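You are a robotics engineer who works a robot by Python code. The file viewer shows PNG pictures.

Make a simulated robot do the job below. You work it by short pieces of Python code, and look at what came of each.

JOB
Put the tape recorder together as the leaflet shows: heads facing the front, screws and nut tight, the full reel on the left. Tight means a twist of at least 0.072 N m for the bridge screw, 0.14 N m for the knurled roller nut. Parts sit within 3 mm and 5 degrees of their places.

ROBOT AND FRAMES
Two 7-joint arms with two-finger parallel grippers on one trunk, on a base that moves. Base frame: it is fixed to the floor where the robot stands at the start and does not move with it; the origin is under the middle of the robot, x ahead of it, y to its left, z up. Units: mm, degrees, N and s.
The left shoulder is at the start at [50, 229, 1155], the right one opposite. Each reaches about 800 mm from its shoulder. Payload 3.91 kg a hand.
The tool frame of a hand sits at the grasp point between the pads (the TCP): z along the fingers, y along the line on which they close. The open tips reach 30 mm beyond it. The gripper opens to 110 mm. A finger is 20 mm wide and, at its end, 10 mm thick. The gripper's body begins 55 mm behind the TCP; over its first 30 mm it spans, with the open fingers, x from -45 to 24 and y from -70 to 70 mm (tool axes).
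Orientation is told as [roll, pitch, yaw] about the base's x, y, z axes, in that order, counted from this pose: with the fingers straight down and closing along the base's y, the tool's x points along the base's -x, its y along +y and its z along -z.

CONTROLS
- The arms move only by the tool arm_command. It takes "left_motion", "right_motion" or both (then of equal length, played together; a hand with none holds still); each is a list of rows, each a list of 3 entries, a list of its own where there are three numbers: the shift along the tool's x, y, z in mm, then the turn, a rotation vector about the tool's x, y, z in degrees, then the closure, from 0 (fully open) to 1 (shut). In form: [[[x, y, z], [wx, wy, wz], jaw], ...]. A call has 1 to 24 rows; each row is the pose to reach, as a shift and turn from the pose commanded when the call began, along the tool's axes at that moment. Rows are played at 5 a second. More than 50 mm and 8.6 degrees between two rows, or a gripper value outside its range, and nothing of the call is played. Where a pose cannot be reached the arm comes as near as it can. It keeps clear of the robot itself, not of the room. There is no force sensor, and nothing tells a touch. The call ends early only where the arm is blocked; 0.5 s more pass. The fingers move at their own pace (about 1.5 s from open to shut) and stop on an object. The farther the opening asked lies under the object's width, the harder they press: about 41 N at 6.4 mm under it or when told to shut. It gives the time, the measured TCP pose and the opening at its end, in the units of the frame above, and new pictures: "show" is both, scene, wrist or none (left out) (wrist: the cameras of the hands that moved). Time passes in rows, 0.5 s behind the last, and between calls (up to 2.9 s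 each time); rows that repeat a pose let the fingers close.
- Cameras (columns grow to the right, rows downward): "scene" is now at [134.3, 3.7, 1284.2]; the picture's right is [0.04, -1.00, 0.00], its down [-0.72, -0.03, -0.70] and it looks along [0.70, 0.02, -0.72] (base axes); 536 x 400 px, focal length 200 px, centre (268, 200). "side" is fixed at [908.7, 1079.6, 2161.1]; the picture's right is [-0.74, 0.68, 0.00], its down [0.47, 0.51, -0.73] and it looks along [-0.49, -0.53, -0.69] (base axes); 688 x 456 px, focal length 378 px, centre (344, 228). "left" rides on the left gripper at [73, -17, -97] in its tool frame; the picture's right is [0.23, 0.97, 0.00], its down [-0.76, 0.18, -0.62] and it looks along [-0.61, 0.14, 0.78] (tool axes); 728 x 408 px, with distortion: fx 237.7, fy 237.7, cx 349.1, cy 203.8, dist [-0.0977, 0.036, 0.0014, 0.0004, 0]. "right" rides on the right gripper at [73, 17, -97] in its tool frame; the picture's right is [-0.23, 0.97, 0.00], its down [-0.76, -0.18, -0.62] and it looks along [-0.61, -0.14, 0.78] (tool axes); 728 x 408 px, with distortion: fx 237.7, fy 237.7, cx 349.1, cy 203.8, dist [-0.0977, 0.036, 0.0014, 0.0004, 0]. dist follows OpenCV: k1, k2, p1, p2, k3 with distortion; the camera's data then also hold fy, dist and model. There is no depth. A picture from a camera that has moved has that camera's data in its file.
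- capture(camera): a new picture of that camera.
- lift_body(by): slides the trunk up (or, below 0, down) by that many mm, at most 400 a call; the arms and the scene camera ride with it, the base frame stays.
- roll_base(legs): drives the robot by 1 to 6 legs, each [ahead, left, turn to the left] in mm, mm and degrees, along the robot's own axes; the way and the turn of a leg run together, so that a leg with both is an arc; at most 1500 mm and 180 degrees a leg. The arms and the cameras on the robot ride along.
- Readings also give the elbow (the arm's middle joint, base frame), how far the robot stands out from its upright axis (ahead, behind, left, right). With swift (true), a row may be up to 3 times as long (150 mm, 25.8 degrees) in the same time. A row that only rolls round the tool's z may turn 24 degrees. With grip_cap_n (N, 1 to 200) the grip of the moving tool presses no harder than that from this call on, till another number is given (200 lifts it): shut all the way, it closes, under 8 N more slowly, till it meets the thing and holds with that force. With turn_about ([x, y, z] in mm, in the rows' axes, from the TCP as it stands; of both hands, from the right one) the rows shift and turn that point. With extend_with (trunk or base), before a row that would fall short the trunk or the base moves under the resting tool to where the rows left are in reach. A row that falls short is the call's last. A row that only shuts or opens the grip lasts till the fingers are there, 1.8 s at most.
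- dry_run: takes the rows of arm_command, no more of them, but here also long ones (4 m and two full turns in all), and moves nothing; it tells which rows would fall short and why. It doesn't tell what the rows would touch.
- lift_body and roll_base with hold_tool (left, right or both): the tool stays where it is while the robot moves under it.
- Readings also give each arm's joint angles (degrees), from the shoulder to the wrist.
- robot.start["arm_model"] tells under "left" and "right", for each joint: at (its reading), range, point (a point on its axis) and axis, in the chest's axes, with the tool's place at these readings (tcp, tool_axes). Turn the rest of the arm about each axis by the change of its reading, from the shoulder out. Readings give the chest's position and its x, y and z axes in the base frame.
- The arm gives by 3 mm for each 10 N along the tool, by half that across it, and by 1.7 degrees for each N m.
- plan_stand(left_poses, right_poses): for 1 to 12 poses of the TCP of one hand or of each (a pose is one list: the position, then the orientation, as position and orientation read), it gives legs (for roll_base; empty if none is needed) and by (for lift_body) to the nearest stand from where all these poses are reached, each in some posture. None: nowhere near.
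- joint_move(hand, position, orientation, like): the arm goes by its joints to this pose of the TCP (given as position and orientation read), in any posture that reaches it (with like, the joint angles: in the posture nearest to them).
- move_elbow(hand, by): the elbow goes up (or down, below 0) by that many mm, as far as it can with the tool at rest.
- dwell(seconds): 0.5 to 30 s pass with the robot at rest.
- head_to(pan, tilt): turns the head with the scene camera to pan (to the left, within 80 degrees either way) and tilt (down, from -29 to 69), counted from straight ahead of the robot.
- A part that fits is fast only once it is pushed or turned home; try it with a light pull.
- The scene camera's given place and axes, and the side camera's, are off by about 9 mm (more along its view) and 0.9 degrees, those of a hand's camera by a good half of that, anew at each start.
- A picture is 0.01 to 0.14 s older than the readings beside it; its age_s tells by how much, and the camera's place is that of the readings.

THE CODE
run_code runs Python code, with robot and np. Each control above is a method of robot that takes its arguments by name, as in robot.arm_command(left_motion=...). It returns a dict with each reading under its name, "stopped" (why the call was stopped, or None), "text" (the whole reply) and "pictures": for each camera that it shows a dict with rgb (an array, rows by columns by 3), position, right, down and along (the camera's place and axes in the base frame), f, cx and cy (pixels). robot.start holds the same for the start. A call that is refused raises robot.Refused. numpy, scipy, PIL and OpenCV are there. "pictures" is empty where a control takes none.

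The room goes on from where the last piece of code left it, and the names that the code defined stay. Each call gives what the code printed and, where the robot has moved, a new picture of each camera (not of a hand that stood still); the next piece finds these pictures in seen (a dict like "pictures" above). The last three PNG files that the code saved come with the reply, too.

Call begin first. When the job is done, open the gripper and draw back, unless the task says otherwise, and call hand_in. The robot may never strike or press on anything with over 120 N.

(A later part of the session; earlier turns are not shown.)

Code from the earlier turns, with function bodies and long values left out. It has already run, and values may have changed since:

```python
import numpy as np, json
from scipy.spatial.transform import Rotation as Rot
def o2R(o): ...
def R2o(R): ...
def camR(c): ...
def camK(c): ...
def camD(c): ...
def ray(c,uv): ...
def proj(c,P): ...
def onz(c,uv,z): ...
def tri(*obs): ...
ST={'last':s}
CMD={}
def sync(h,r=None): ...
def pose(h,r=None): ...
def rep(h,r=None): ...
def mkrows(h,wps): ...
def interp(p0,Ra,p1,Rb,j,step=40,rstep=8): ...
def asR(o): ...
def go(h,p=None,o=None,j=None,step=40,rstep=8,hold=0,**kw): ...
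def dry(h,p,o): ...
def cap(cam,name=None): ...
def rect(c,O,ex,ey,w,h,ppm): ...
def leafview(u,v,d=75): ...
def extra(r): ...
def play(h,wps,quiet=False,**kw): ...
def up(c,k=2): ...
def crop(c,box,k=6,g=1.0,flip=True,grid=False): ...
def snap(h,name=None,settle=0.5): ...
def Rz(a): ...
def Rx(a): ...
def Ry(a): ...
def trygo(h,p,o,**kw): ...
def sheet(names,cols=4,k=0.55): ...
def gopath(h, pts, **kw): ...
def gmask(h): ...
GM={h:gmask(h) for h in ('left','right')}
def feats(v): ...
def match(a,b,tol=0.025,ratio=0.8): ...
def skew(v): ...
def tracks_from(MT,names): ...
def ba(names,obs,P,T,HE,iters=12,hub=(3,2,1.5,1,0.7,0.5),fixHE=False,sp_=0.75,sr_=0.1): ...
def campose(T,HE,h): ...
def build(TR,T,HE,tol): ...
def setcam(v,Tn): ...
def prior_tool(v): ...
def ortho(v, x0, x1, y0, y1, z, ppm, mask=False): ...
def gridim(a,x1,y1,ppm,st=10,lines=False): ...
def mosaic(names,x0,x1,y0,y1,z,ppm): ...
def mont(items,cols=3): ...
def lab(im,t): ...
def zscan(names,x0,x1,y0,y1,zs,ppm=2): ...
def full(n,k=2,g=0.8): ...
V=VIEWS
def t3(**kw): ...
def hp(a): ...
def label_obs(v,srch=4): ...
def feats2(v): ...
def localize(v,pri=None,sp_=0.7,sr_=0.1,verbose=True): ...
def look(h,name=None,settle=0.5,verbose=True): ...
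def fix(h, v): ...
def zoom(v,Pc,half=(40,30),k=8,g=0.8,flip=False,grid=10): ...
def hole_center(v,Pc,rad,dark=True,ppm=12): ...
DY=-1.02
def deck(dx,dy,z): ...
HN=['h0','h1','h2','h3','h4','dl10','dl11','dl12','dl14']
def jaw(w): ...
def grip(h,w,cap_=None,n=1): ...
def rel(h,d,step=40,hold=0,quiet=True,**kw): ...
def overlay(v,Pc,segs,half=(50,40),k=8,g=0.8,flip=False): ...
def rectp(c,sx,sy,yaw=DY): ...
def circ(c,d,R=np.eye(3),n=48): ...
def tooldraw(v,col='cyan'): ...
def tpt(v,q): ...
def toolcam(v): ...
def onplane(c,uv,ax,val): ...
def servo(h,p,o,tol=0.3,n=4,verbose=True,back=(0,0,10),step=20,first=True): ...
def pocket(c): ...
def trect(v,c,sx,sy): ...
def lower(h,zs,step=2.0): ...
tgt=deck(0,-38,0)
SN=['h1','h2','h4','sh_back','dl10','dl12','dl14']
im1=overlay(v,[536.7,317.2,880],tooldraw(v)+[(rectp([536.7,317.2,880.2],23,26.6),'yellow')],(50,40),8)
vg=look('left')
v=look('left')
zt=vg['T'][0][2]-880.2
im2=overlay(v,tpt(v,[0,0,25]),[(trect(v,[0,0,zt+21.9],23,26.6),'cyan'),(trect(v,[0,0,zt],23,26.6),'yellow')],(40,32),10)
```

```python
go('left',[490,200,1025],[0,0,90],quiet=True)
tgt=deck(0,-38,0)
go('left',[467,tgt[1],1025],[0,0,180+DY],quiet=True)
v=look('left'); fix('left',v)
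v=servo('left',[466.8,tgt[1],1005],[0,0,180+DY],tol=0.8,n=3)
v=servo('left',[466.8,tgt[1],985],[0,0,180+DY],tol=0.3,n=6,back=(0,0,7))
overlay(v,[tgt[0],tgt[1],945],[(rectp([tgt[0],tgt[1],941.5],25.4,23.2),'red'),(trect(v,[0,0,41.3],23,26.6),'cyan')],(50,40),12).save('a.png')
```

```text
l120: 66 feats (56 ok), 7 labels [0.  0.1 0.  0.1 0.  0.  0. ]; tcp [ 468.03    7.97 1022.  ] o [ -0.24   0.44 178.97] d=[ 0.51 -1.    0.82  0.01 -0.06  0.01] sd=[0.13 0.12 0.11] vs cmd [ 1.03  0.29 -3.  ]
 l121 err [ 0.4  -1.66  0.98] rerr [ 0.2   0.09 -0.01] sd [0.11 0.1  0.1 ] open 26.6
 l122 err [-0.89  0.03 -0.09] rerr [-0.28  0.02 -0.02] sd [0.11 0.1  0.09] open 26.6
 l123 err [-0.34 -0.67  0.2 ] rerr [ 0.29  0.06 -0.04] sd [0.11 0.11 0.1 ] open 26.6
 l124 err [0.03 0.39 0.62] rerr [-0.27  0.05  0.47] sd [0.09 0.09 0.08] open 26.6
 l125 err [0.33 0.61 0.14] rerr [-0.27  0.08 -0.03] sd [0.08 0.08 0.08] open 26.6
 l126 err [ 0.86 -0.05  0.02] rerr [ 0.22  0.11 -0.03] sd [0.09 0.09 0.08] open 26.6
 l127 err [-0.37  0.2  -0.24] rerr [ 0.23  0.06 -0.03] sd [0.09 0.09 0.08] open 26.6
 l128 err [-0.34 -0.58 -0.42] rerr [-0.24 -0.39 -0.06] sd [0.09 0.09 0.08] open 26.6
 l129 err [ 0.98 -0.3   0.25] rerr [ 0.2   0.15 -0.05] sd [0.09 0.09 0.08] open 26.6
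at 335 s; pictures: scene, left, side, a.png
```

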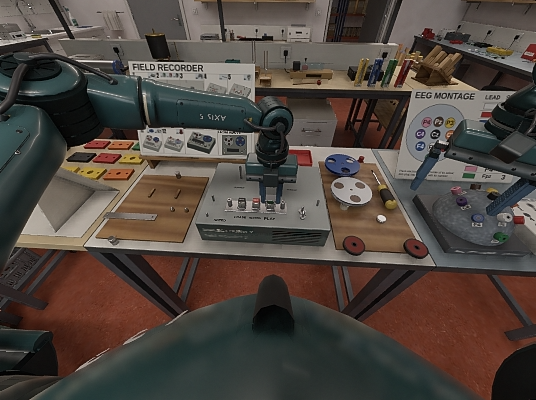

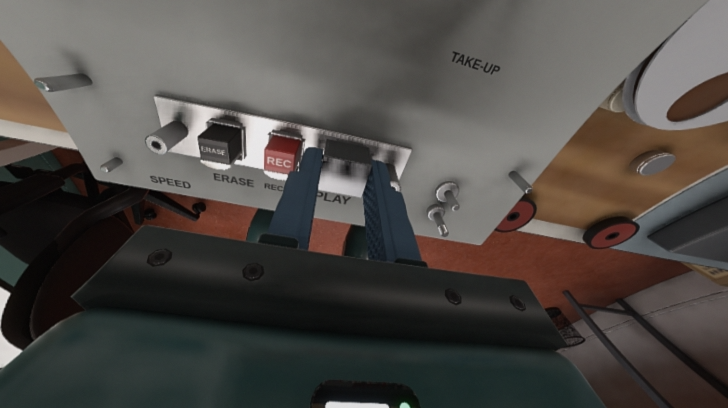

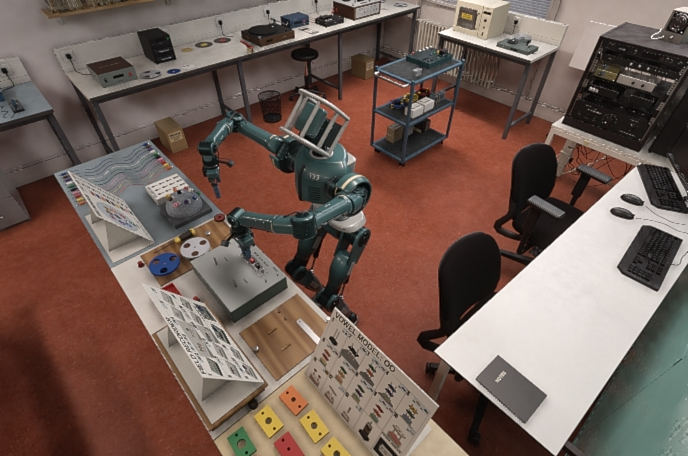

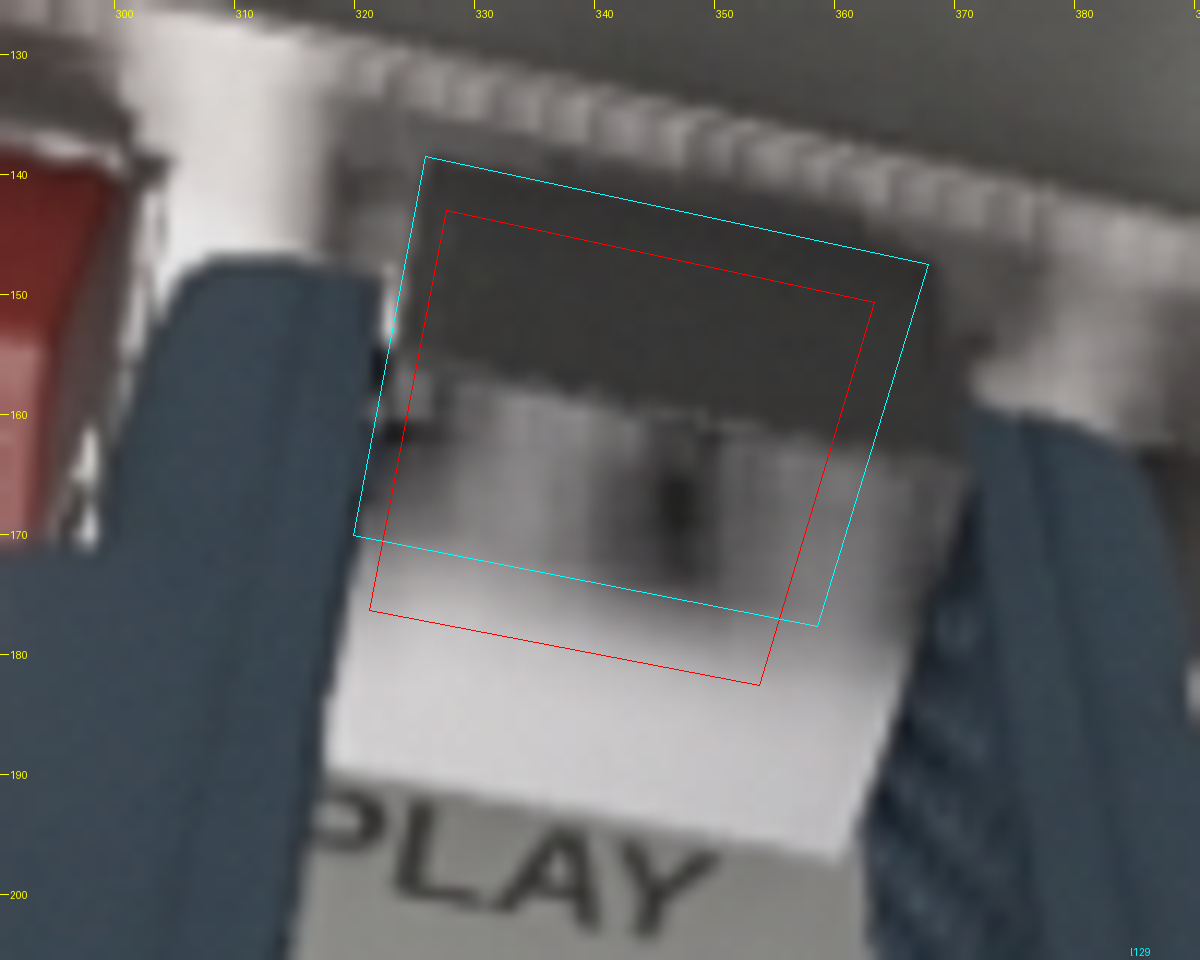

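```python
rel('left',[0,0,22],step=10)
p0=CMD['left'][0].copy()
for ax in (0,1):
    out=[]
    for k in [0,0.3,0.6,0.9,1.2,1.5,1.8,2.1,2.4,2.1,1.8,1.5,1.2,0.9,0.6,0.3,0]:
        d=np.zeros(3); d[ax]=k; go('left',p0+d,quiet=True); v=look('left',verbose=False); 
        print(ax,k,v['T'][0]-p0,Rot.from_matrix(v['T'][1]@CMD['left'][1].T).as_rotvec(degrees=True)); del V[v['name']]
```

```text
0 0 [-1.39  0.54 -0.13] [ 0.03 -0.03 -0.01]
0 0.3 [-1.42  0.51 -0.19] [ 0.04 -0.04 -0.01]
0 0.6 [-0.38  0.54 -0.29] [ 0.05 -0.03 -0.02]
0 0.9 [-0.39  0.55 -0.26] [ 0.03 -0.02 -0.  ]
0 1.2 [ 0.62  0.57 -0.4 ] [ 0.02 -0.02 -0.01]
0 1.5 [ 0.62  0.53 -0.38] [ 0.03 -0.01 -0.02]
0 1.8 [ 1.66  0.48 -0.49] [ 0.07 -0.01 -0.03]
0 2.1 [ 1.61  0.48 -0.45] [ 0.06 -0.04 -0.03]
0 2.4 [ 1.58  0.6  -0.43] [ 0.03 -0.05 -0.  ]
0 2.1 [ 1.59  0.55 -0.44] [ 0.06 -0.06 -0.02]
0 1.8 [ 0.59  0.6  -0.48] [ 0.02 -0.06 -0.  ]
0 1.5 [ 0.57  0.62 -0.5 ] [ 0.01 -0.08 -0.  ]
0 1.2 [ 0.64  0.52 -0.52] [ 0.04 -0.03 -0.01]
0 0.9 [-0.42  0.53  0.43] [ 0.03 -0.05 -0.01]
0 0.6 [-0.42  0.54  0.4 ] [ 0.02 -0.07 -0.  ]
0 0.3 [-1.34  0.53 -0.69] [ 0.01 -0.02  0.  ]
0 0 [-1.32  0.55 -0.67] [ 0.01 -0.03  0.01]
1 0 [-1.29  0.38 -0.72] [ 0.08 -0.   -0.02]
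1 0.3 [-1.32  0.48 -0.69] [ 0.03 -0.02 -0.01]
1 0.6 [-1.41  1.62  0.32] [-0.   -0.07  0.01]
1 0.9 [-1.39  1.51  0.28] [ 0.02 -0.05  0.  ]
1 1.2 [-1.44  1.52  0.28] [ 0.01 -0.08  0.  ]
1 1.5 [-1.41  2.56  0.18] [ 0.01 -0.07  0.  ]
1 1.8 [-0.38  2.61  0.06] [-0.01 -0.04 -0.01]
1 2.1 [-0.36  2.58  0.09] [-0.01 -0.02 -0.01]
1 2.4 [-0.35  2.62  0.08] [-0.01 -0.02 -0.01]
1 2.1 [-0.36  2.63  0.11] [-0.02 -0.04  0.  ]
1 1.8 [-0.41  2.61 -1.03] [ 0.   -0.08 -0.  ]
1 1.5 [-0.37  2.54 -0.1 ] [ 0.01 -0.06 -0.01]
1 1.2 [-1.32  1.44 -0.13] [ 0.04 -0.06 -0.01]
1 0.9 [-1.31  1.41 -0.17] [ 0.06 -0.04 -0.01]
1 0.6 [-1.28  1.45 -0.15] [ 0.05 -0.05 -0.  ]
1 0.3 [-1.28  1.37 -0.2 ] [ 0.09 -0.04 -0.02]
1 0 [-1.23  0.42 -0.28] [ 0.03 -0.02 -0.01]
at 365 s; pictures: scene, left, side
```

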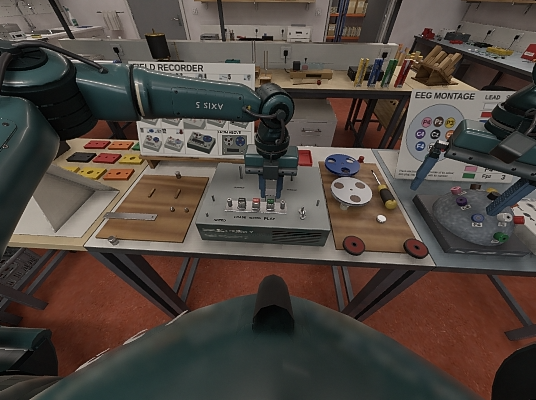

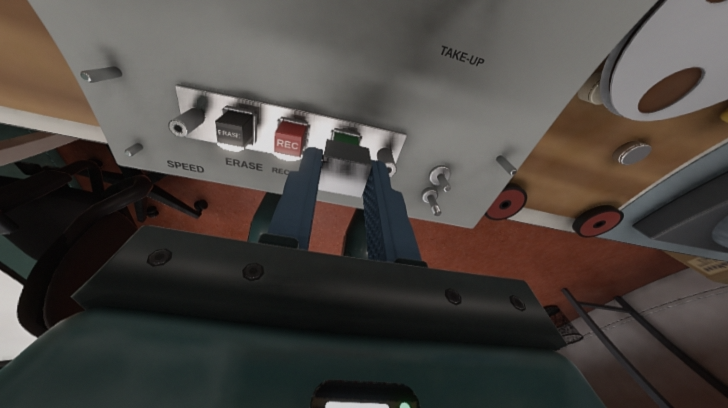

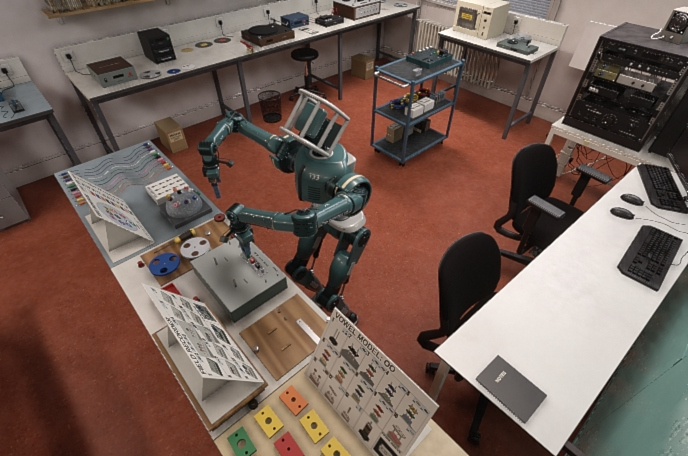

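```python
CNT=[1000]
_snap=snap
def snap(h,name=None,settle=0.5):
    if name is None: CNT[0]+=1; name=f'{h[0]}{CNT[0]}'
    return _snap(h,name,settle)
def rebase(h,v,rot=0.4):
    # shift the tracked command so that it equals the localised pose; small turn errors are left alone
    CMD[h][0]=v['T'][0].copy()
    er=Rot.from_matrix(v['T'][1]@CMD[h][1].T).as_rotvec(degrees=True); er[np.abs(er)<rot]=0
    CMD[h][1]=Rot.from_rotvec(er,degrees=True).as_matrix()@CMD[h][1]
def servo(h,p,o=None,tol=0.55,n=4,verbose=True,step=20,tip=(0,0,0)):
    p=np.array(p,float); R=CMD[h][1] if o is None else asR(o); tip=np.array(tip,float)
    go(h,p-R@tip,R,quiet=True,step=step)
    for i in range(n):
        v=look(h,verbose=False); e=tpt(v,tip)-p; er=Rot.from_matrix(v['T'][1]@R.T).as_rotvec(degrees=True)
        if verbose: print(f" {v['name']} err {e} rerr {er} sd {v.get('sd',np.ones(3))[:3]} open {v['open']}")
        rebase(h,v)
        if (np.abs(e[:2]).max()<tol and abs(e[2])<1.0 and np.abs(er).max()<0.4) or i==n-1: break
        d=-np.round(e); d[np.abs(e)<tol]=0
        go(h,CMD[h][0]+d,R,quiet=True,step=step)
    return v
v=servo('left',[466.6,tgt[1],985])
v=lower('left',[981,979,977.5])
overlay(v,[tgt[0],tgt[1],945],[(rectp([tgt[0],tgt[1],941.5],25.4,23.2),'red'),(trect(v,[0,0,19.4],23,26.6),'cyan')],(50,40),10).save('a.png')
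```

```text
l1001 err [-1.   -0.67 -0.74] rerr [ 0.   -0.03 -0.01] sd [0.09 0.09 0.08] open 26.6
 l1002 err [0.01 0.44 0.28] rerr [-0.01 -0.07  0.02] sd [0.1  0.08 0.08] open 26.6
 l1003 cmd z 981: tcp [466.59   9.31 983.2 ] d [-0.02  1.19  2.2 ] rerr [-0.13 -0.09  0.01] open 26.6
 l1004 cmd z 979: tcp [466.61   9.59 982.73] d [-0.01  1.48  3.73] rerr [-0.26 -0.14 -0.  ] open 26.6
 l1005 cmd z 977.5: tcp [466.68   9.68 982.39] d [0.07 1.56 4.89] rerr [-0.19 -0.14  0.03] open 26.6
at 371 s; pictures: scene, left, side, a.png
```

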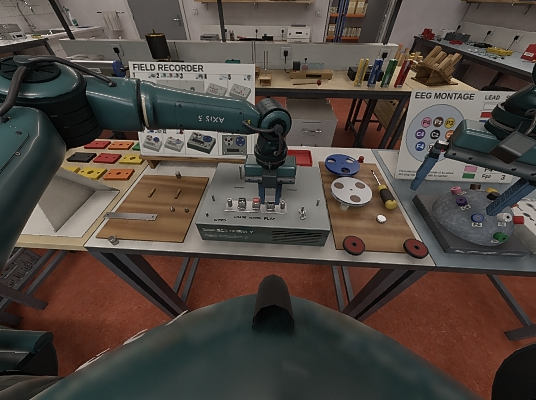

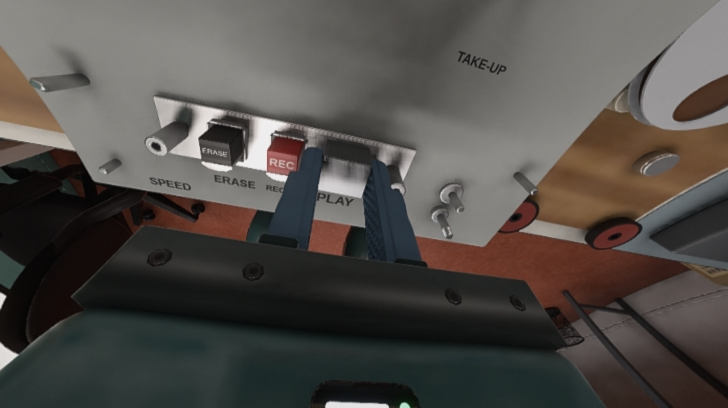

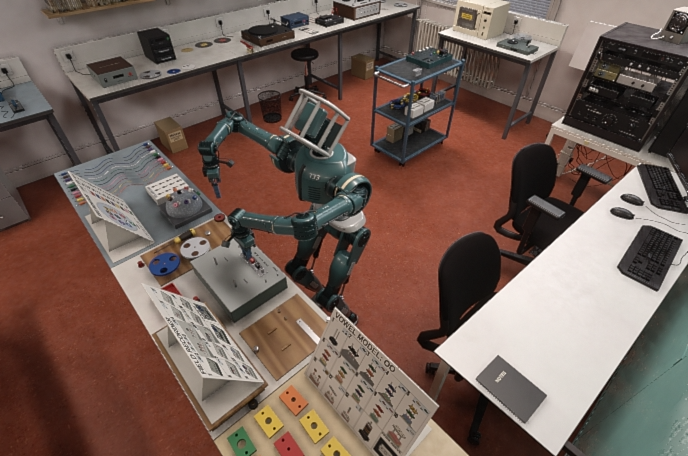

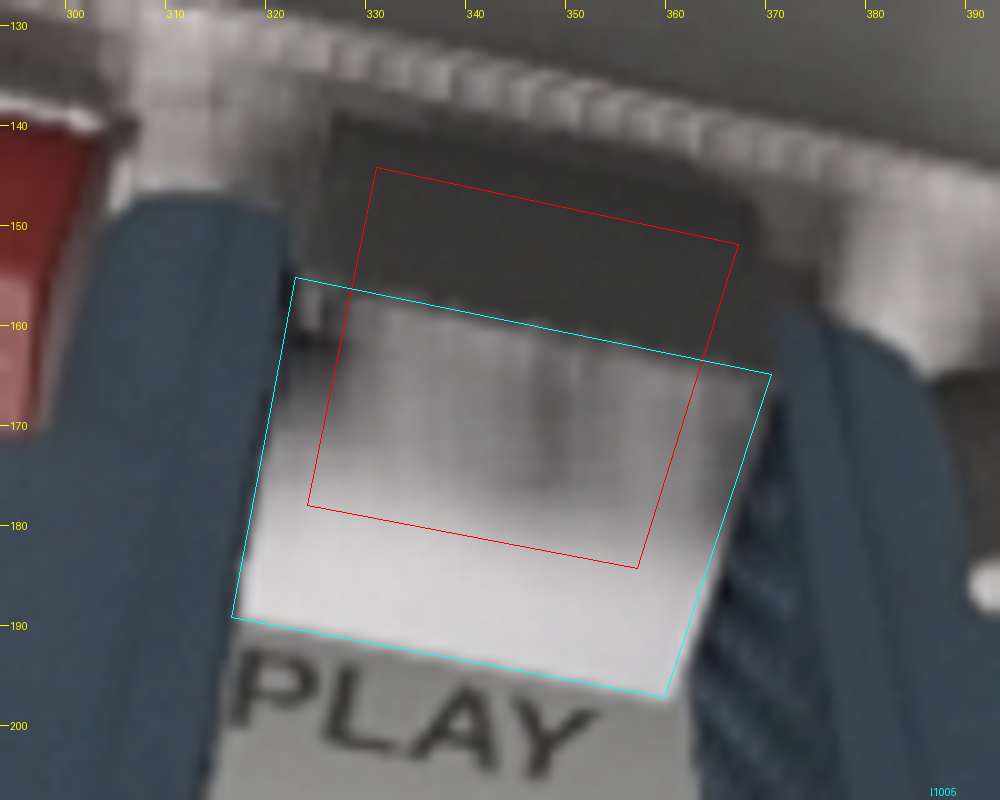

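```python
v=lower('left',[986],step=4)
v=servo('left',[466.6,7.3,985.5],tol=0.5)
v=lower('left',[982,979])
```

```text
l1006 cmd z 986: tcp [466.73   9.32 985.91] d [ 0.12  1.21 -0.09] rerr [ 0.02 -0.04 -0.01] open 26.6
 l1007 err [0.18 1.01 0.36] rerr [ 0.02 -0.02  0.  ] sd [0.09 0.09 0.09] open 26.6
 l1008 err [ 0.15 -0.08  0.22] rerr [ 0.03 -0.05 -0.01] sd [0.09 0.08 0.08] open 26.6
 l1009 cmd z 982: tcp [466.77   7.32 983.04] d [0.02 0.1  1.04] rerr [ 0.05 -0.06  0.01] open 26.6
 l1010 cmd z 979: tcp [466.75   6.94 982.48] d [-0.01 -0.28  3.48] rerr [ 0.05 -0.15  0.01] open 26.6
at 376 s; pictures: scene, side
```

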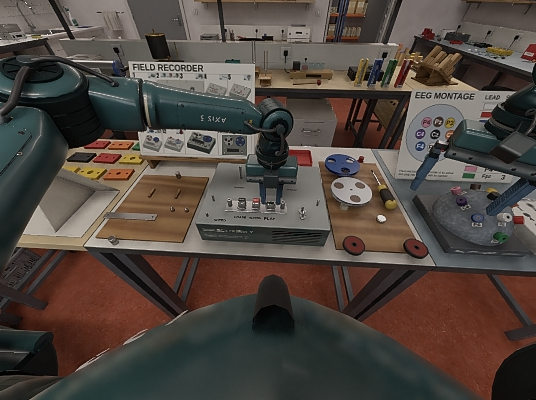

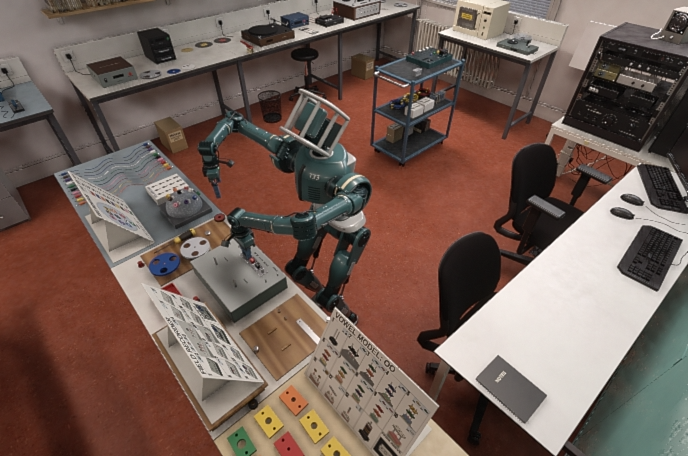

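```python
v=lower('left',[985],step=4)
v=servo('left',[468.7,8.15,984.5],tol=0.5)
v=lower('left',[982,979.5])
```

```text
l1011 cmd z 985: tcp [466.78   6.99 985.48] d [ 0.02 -0.23  0.48] rerr [ 0.02 -0.07  0.  ] open 26.6
 l1012 err [-0.48  0.26  0.92] rerr [ 0.05 -0.06  0.02] sd [0.09 0.08 0.08] open 26.6
 l1013 cmd z 982: tcp [468.12   8.42 982.54] d [-0.1   0.02  0.54] rerr [ 0.02 -0.12  0.01] open 26.6
 l1014 cmd z 979.5: tcp [468.12   8.41 982.44] d [-0.1   0.01  2.94] rerr [-0.09 -0.17  0.01] open 26.6
at 380 s; pictures: scene, side
```

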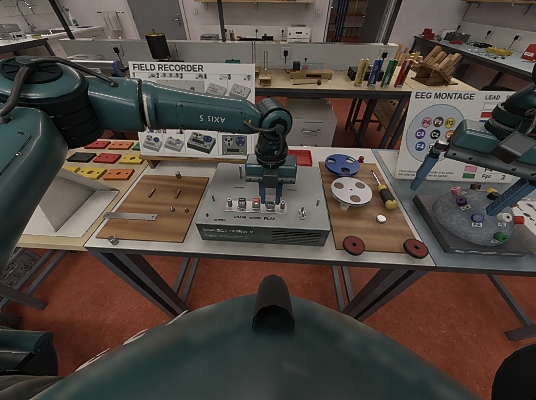

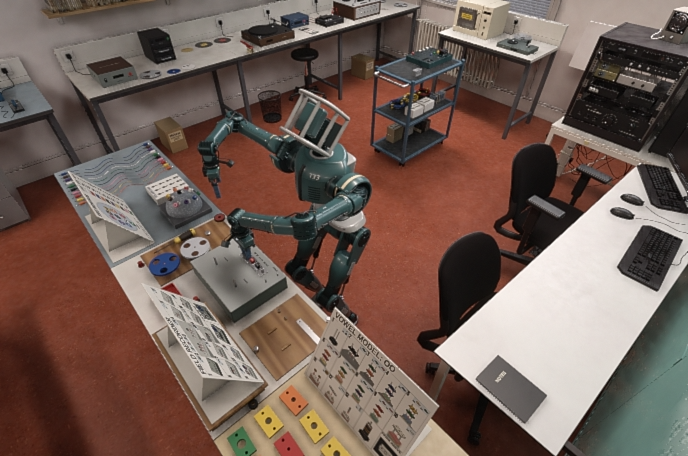

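```python
v=lower('left',[984.5],step=4)
v=servo('left',[466.3,8.2,984],tol=0.5)
v=lower('left',[982])
grip('left',31,n=2); rel('left',[0,0,35],step=8)
go('left',[450,10,1030],[0,0,90],j=jaw(100),quiet=True)
go('left',[450,10,1030],[0,0,0],quiet=True)
go('left',[470,20,1012],[0,-25,0],quiet=True); va=look('left','sf1')
go('left',[455,20,1005],[0,-42,0],quiet=True); vb=look('left','sf2')
mont([zoom(x,[463,12,950],(45,32),9,0.7,flip=True) for x in (va,vb)],2).save('a.png')
```

```text
l1015 cmd z 984.5: tcp [468.13   8.43 983.61] d [-0.09  0.02 -0.89] rerr [ 0.05 -0.07 -0.  ] open 26.6
 l1016 err [-0.05  0.3  -0.25] rerr [-0.   -0.05  0.01] sd [0.09 0.09 0.08] open 26.6
 l1017 cmd z 982: tcp [467.22   8.39 982.51] d [ 0.97 -0.12  0.51] rerr [ 0.05 -0.06 -0.01] open 26.6
sf1: 154 feats (116 ok), 10 labels [0.1 0.1 0.1 0.2 0.1 0.1 0.1 0.  0.3 0.1]; tcp [ 469.99   19.52 1012.29] o [ -0.26 -25.12   0.02] d=[ 0.31 -0.06  0.36 -0.05  0.03 -0.03] sd=[0.07 0.06 0.09] vs cmd [-0.01 -0.48  0.29]
sf2: 270 feats (193 ok), 10 labels [0.1 0.1 0.3 0.4 0.1 0.1 0.2 0.1 0.3 0.3]; tcp [ 455.32   19.77 1005.35] o [ -0.39 -42.16   0.26] d=[ 0.18 -0.26  0.22  0.04 -0.05  0.05] sd=[0.06 0.05 0.07] vs cmd [ 0.32 -0.23  0.35]
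at 395 s; pictures: scene, left, side, a.png
```

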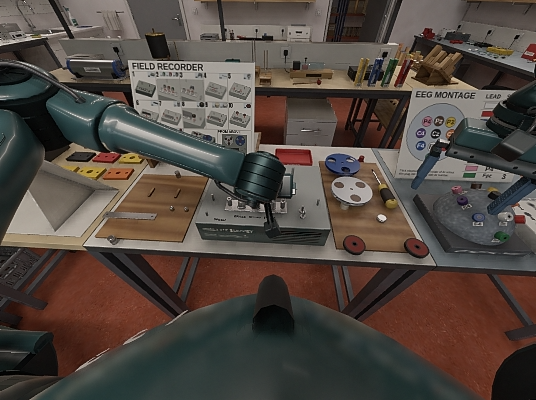

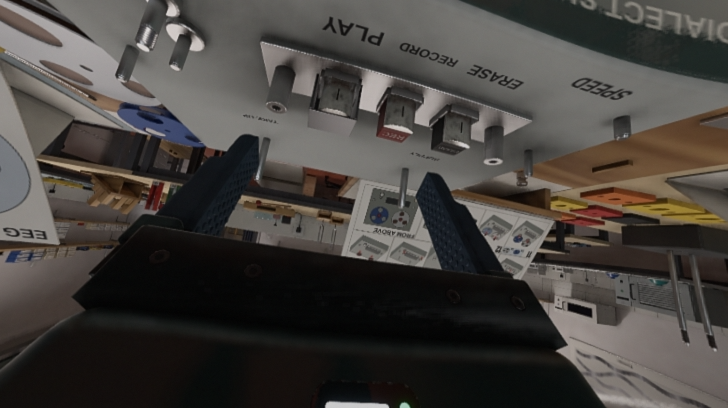

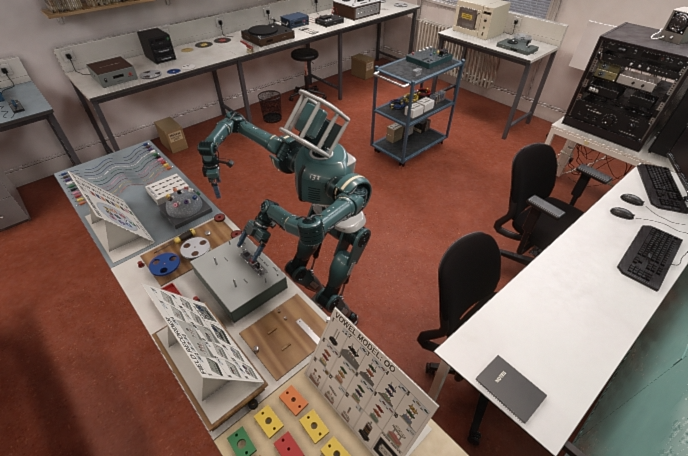

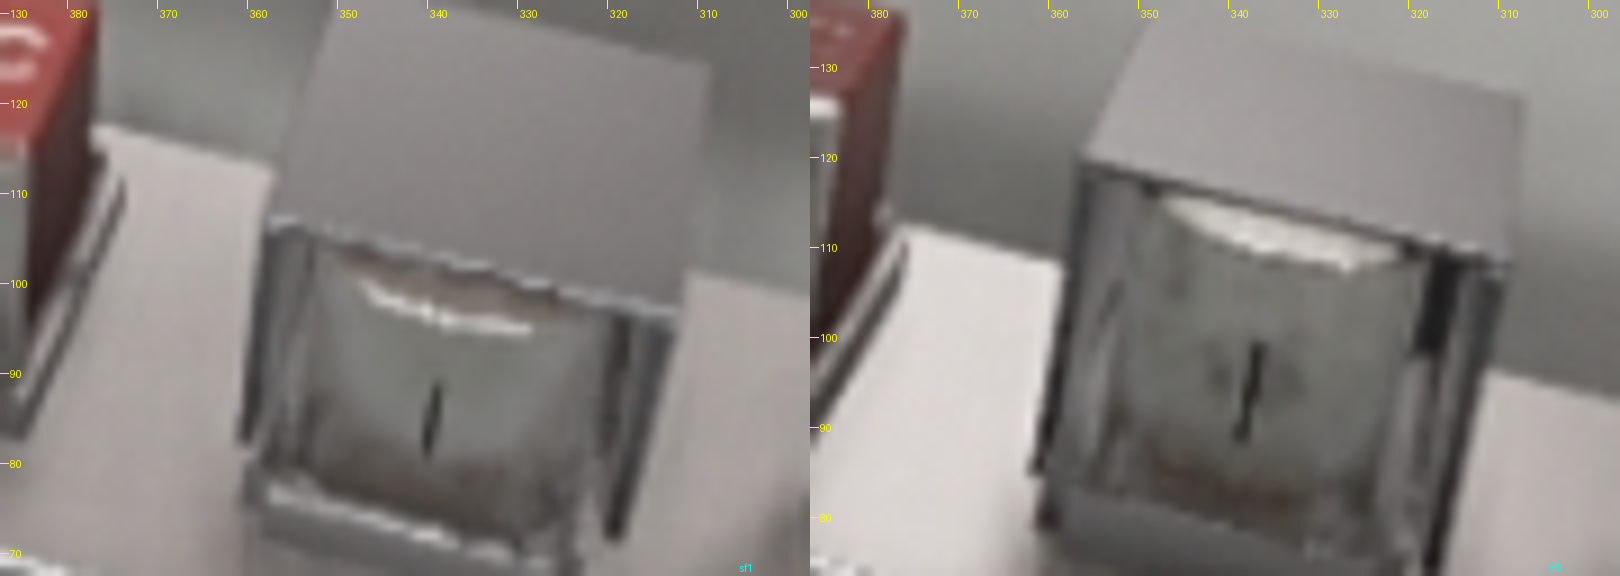

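```python
def front(v,x,y0,y1,z0,z1,ppm,g=0.7,st=5):
    if isinstance(v,str): v=V[v]
    a=rect(v,[x,y1,z1],[0,-1,0],[0,0,-1],y1-y0,z1-z0,ppm); a=((a/255.)**g*255).astype(np.uint8)
    return lab(gridim(a,z1,y1,ppm,st),v['name'])
for nm,a,b in (('FL',(358,107.5),(356.5,120)),('FR',(312.3,97),(309,108.5)),('BR',(308.3,124),(307,126.5))):
    print(nm,t3(sf1=a,sf2=b))
mont([front(n,455,-35,60,930,970,16) for n in ('sf1','sf2')],1).save('a.png')
```

```text
FL (array([456.78,  20.55, 960.26]), array([0.17, 0.17]))
FR (array([457.6 ,  -5.84, 959.43]), array([0.05, 0.05]))
BR (array([478.75,  -6.67, 959.93]), array([0.1, 0.1]))
at 395 s; pictures: a.png
```

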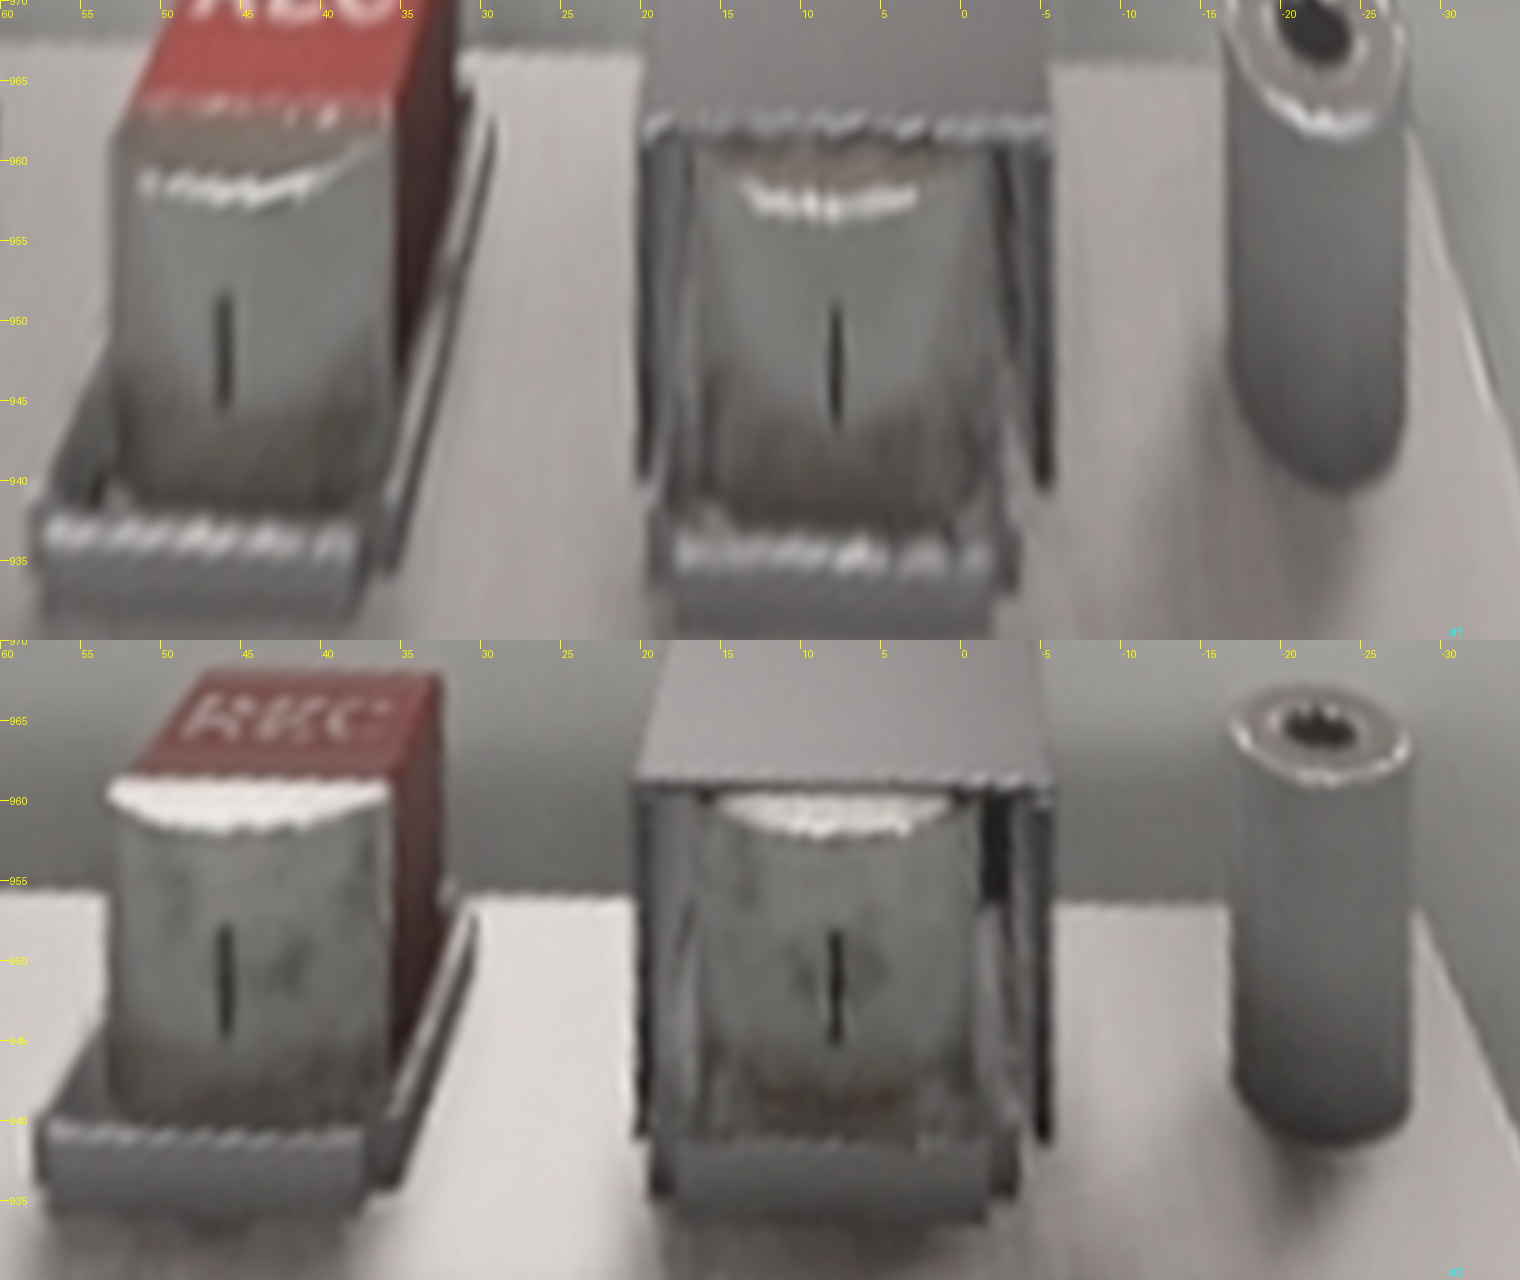

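```python
go('left',[480,20,1030],[0,0,0],quiet=True)
go('left',[480,10,1030],[0,0,90],quiet=True); va=look('left','sf3')
go('left',[495,7.3,1015],[0,0,180+DY],j=jaw(4),quiet=True,hold=3)
v=servo('left',[495,7.0,1000])
go('left',[495,7.0,976],step=8,quiet=True)
v=servo('left',[492,7.0,976]); 
ims=[lab(gridim(ortho(va,440,490,-35,60,960,10),490,60,10,5),'before')]
for x in (489,487,486):
    go('left',[x,7.0,976],step=1,quiet=True); v=look('left',verbose=False); print(x,v['T'][0])
go('left',[492,7.0,976],step=3,quiet=True); rel('left',[0,0,40],step=15)
go('left',[470,10,1020],[0,0,90],j=jaw(100),quiet=True); vb=look('left','sf4')
ims.append(lab(gridim(ortho(vb,440,490,-35,60,960,10),490,60,10,5),'after'))
mont(ims,1).save('a.png')
```

```text
sf3: 124 feats (102 ok), 11 labels [0.1 0.1 0.2 0.2 0.  0.  0.  0.1 0.1 0.1 0. ]; tcp [ 479.95   10.32 1029.52] o [-0.08  0.05 90.07] d=[ 0.34 -0.18  0.32 -0.03  0.02 -0.03] sd=[0.1  0.11 0.12] vs cmd [-0.05  0.32 -0.48]
 l1018 err [-0.36 -0.35 -0.82] rerr [-0.03  0.14  0.03] sd [0.08 0.08 0.08] open 22.3
 l1019 err [0.83 0.05 0.74] rerr [-0.03  0.11  0.02] sd [0.06 0.07 0.07] open 4.0
 l1020 err [-0.08  0.1   0.85] rerr [-0.07  0.13  0.04] sd [0.06 0.08 0.07] open 4.0
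489 [489.77   7.05 975.65]
487 [486.81   6.89 975.59]
486 [486.52   6.81 974.89]
sf4: 135 feats (116 ok), 11 labels [0.1 0.1 0.2 0.  0.2 0.  0.  0.1 0.  0.1 0.1]; tcp [ 469.88   10.53 1017.92] o [-0.11 -0.06 89.91] d=[ 0.54  0.06  0.84 -0.04  0.   -0.01] sd=[0.08 0.1  0.11] vs cmd [-0.12  0.53 -2.08]
at 418 s; pictures: scene, left, side, a.png
```

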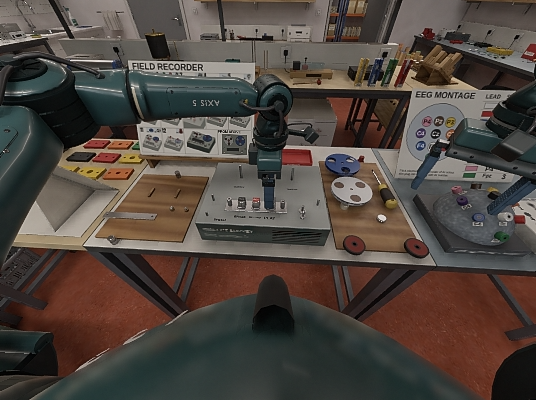

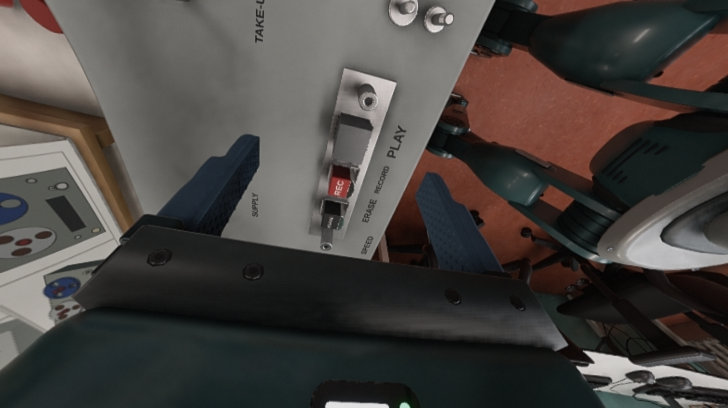

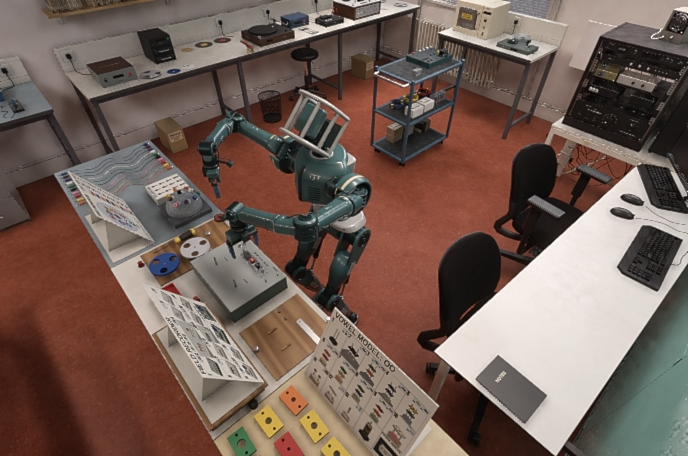

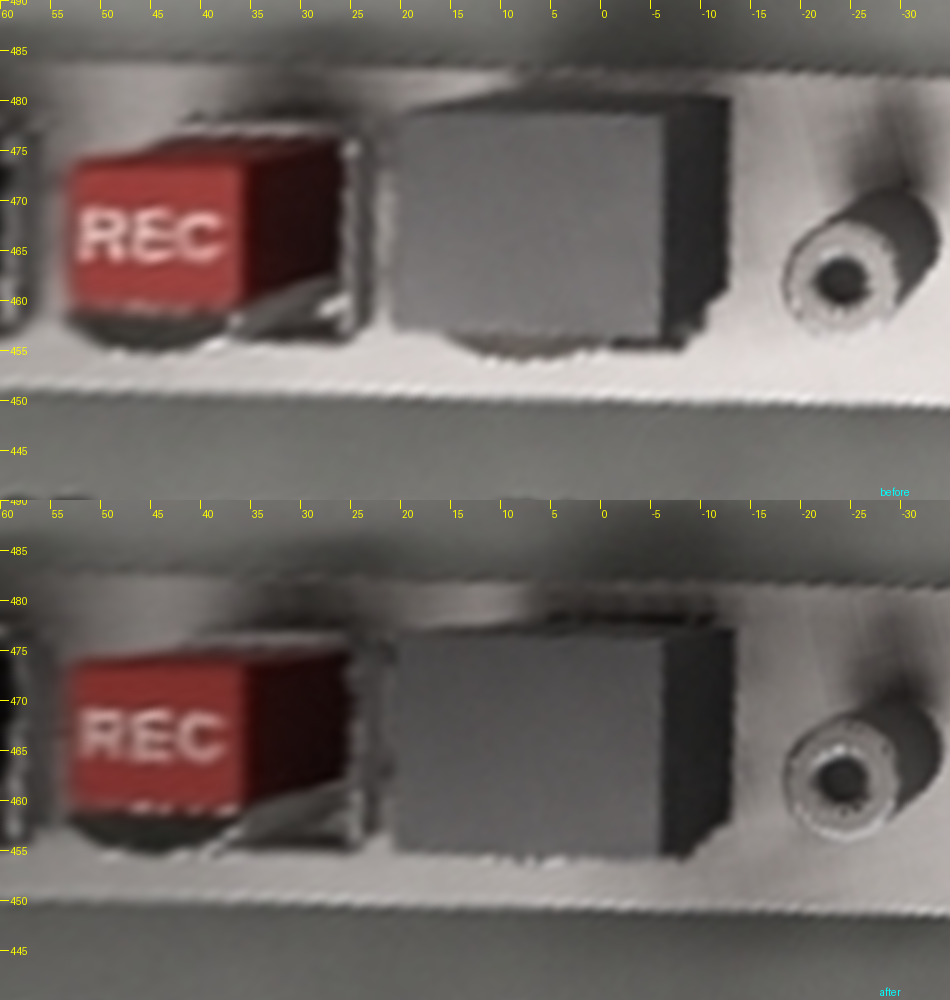

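```python
def trihole(names,p0_,rad,dark=True,its=2,z=None):
    p0_=np.array(p0_,float)
    for it in range(its):
        ob=[];ds=[];cs=[]
        for n in names:
            v=V[n]; uv=proj(v,p0_); q=camR(v)@(p0_-v['position'])
            if q[2]<30 or not(10<uv[0]<718 and 10<uv[1]<300 and GM[v['hand']][int(uv[1]),int(uv[0])]): continue
            c,dm=hole_center(v,p0_,rad,dark); ob.append((v,proj(v,c))); ds.append(dm); cs.append(c)
        if z is None:
            p0_,e=tri(*ob); ob=[o for o,ee in zip(ob,e) if ee<max(0.4,2*np.median(e))]; p0_,e=tri(*ob)
        else: p0_=np.median(cs,0); e=np.linalg.norm(np.array(cs)-p0_,axis=1)
    print(p0_,np.round(e,2),'dia',np.median(ds)); return p0_
BH1=trihole(HN,[474.5,362,862.2],5)
BH2=trihole(['h0','h1','h4','dl14','l89','l90'],[477,501.5,862.2],5,z=862.2)
print(np.linalg.norm(BH1-BH2),np.degrees(np.arctan2(-(BH2-BH1)[0],(BH2-BH1)[1])))
mont([lab(gridim(ortho(V[n],455,495,345,520,862.2,8),495,520,8,5),n) for n in ('h0','h3','h4')],1).save('a.png')
bc=(BH1+BH2)/2
go('left',[470,250,1020],[0,0,89],j=jaw(40),quiet=True)
go('left',[bc[0],bc[1],960],[0,0,89],quiet=True)
v=servo('left',[bc[0],bc[1],905],[0,0,89],tol=0.7)
```

```text
[473.91 363.24 862.36] [0.21 0.07 0.13 0.14 0.17 0.15 0.18 0.08 0.16] dia 5.87730564580701
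[476.19 503.16 862.2 ] [0.13 0.22 0.13 0.38 0.28 0.22] dia 5.774122461636942
139.93697871832967 -0.9310789997894527
 l1024 err [ 0.13 -0.53 -2.33] rerr [-0.16 -0.01 -0.07] sd [0.36 0.53 0.5 ] open 40.1
 l1025 err [-0.61 -0.49 -0.54] rerr [-0.2  -0.   -0.07] sd [0.4  0.55 0.53] open 40.1
at 425 s; pictures: scene, left, side, a.png
```

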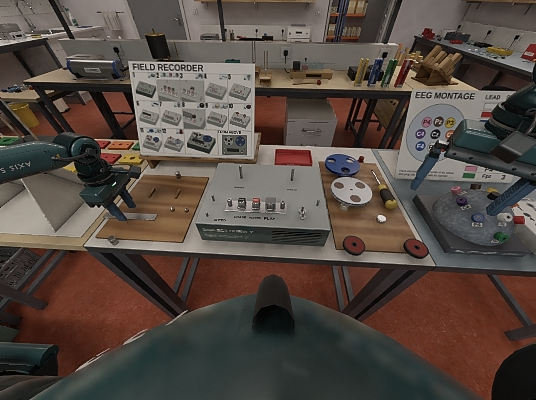

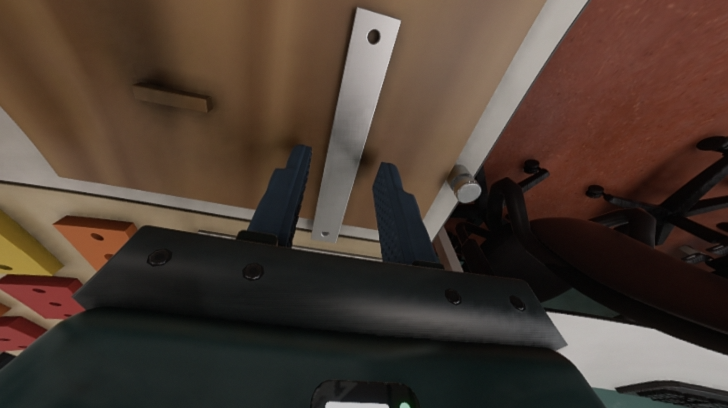

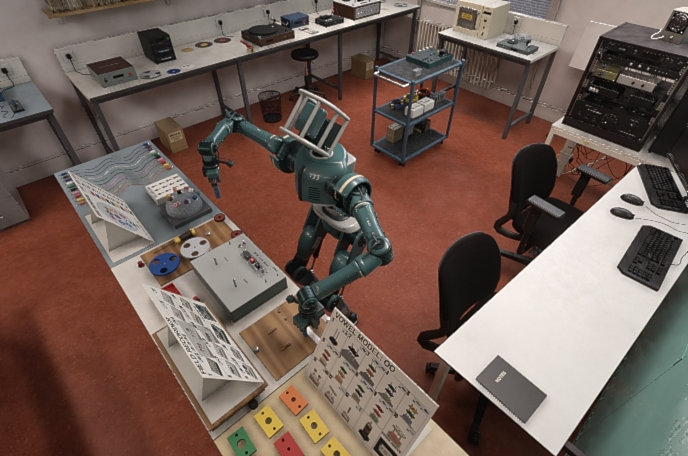

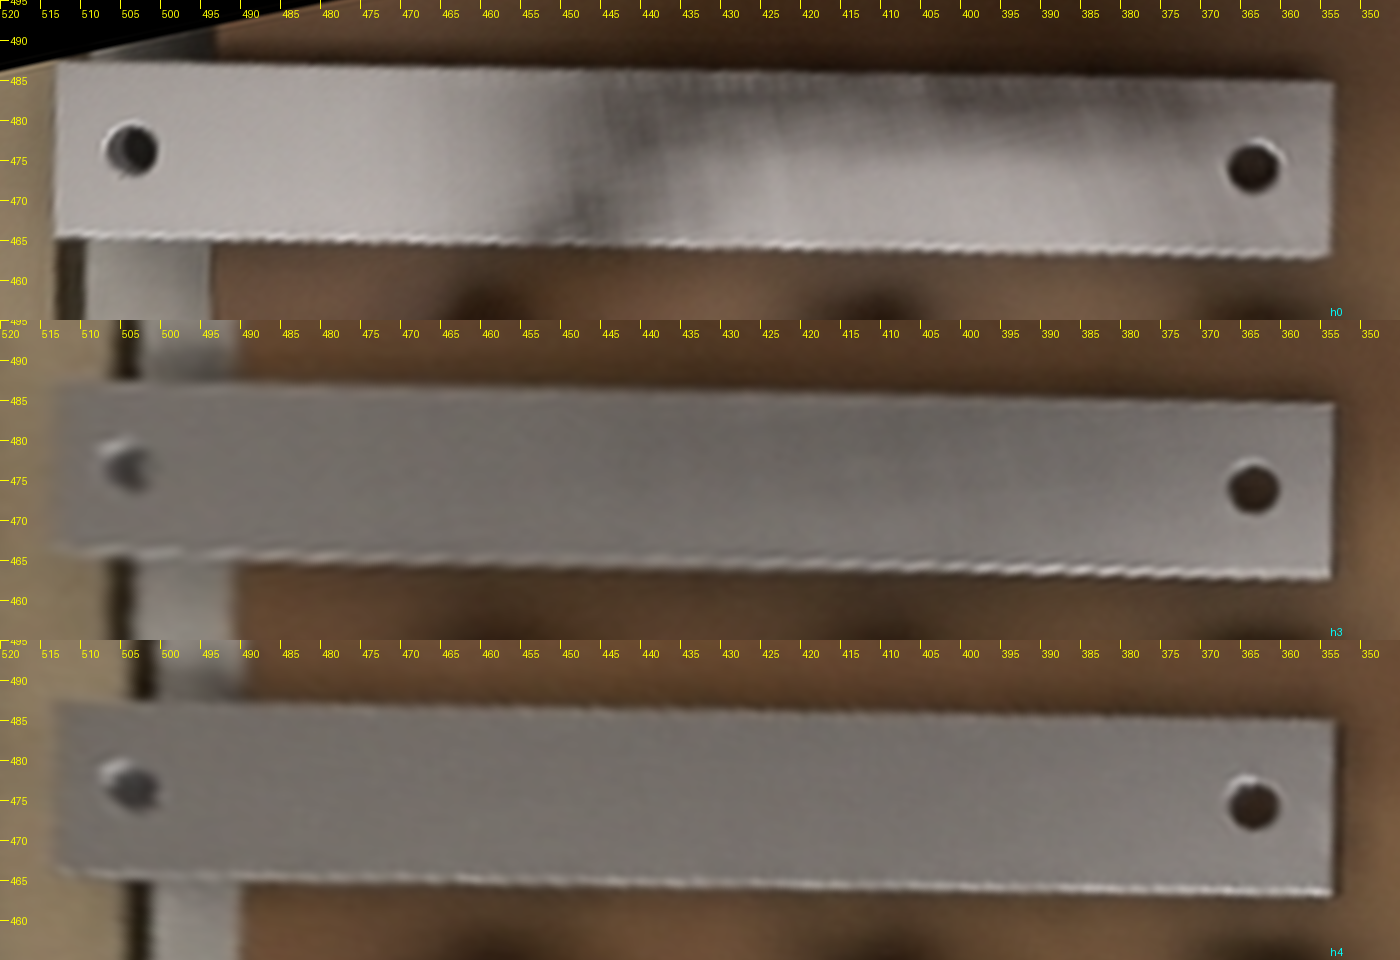

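```python
def bridge_meas(v):
    c1,d1=hole_center(v,BH1,5.5); c1,d1=hole_center(v,c1,5); return c1,d1
go('left',[bc[0],bc[1],892],step=5,quiet=True)
for z in (892,890,889,888,887,886):
    go('left',[bc[0],bc[1],z],step=2,quiet=True); v=look('left',verbose=False)
    a=rect(v,[bc[0]+20,385,862.2],[0,-1,0],[-1,0,0],10,40,10).astype(float)
    prof=(a[...,2]/a[...,0]).mean(1); th=(prof[:40].mean()+prof[160:240].mean())/2; i=np.where(prof>th)[0]
    print(z,v['T'][0],v['tp'],'hole',bridge_meas(v)[0],'px',proj(v,bridge_meas(v)[0]),'w',(i.max()-i.min()+1)/10)
```

```text
892 [476.41 433.2  892.59] [477.1 434.9 892.8] hole [474.06 362.97 862.36] px [379.08  36.63] w 22.5
890 [475.77 433.59 890.15] [475.6 434.8 890.3] hole [473.5  363.3  862.36] px [379.65  36.7 ] w 22.5
889 [476.11 433.77 888.88] [475.8 433.4 888. ] hole [473.84 363.52 862.36] px [379.9   36.92] w 22.4
888 [476.58 433.77 888.83] [476.5 433.1 888. ] hole [474.23 363.55 862.36] px [380.    37.08] w 22.5
887 [476.27 433.72 888.63] [476.5 433.  888. ] hole [473.96 363.53 862.36] px [380.02  37.1 ] w 22.5
886 [476.23 433.38 888.71] [476.5 433.  888. ] hole [473.9  363.22 862.36] px [380.06  37.12] w 22.4
at 431 s; pictures: scene, left, side
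```

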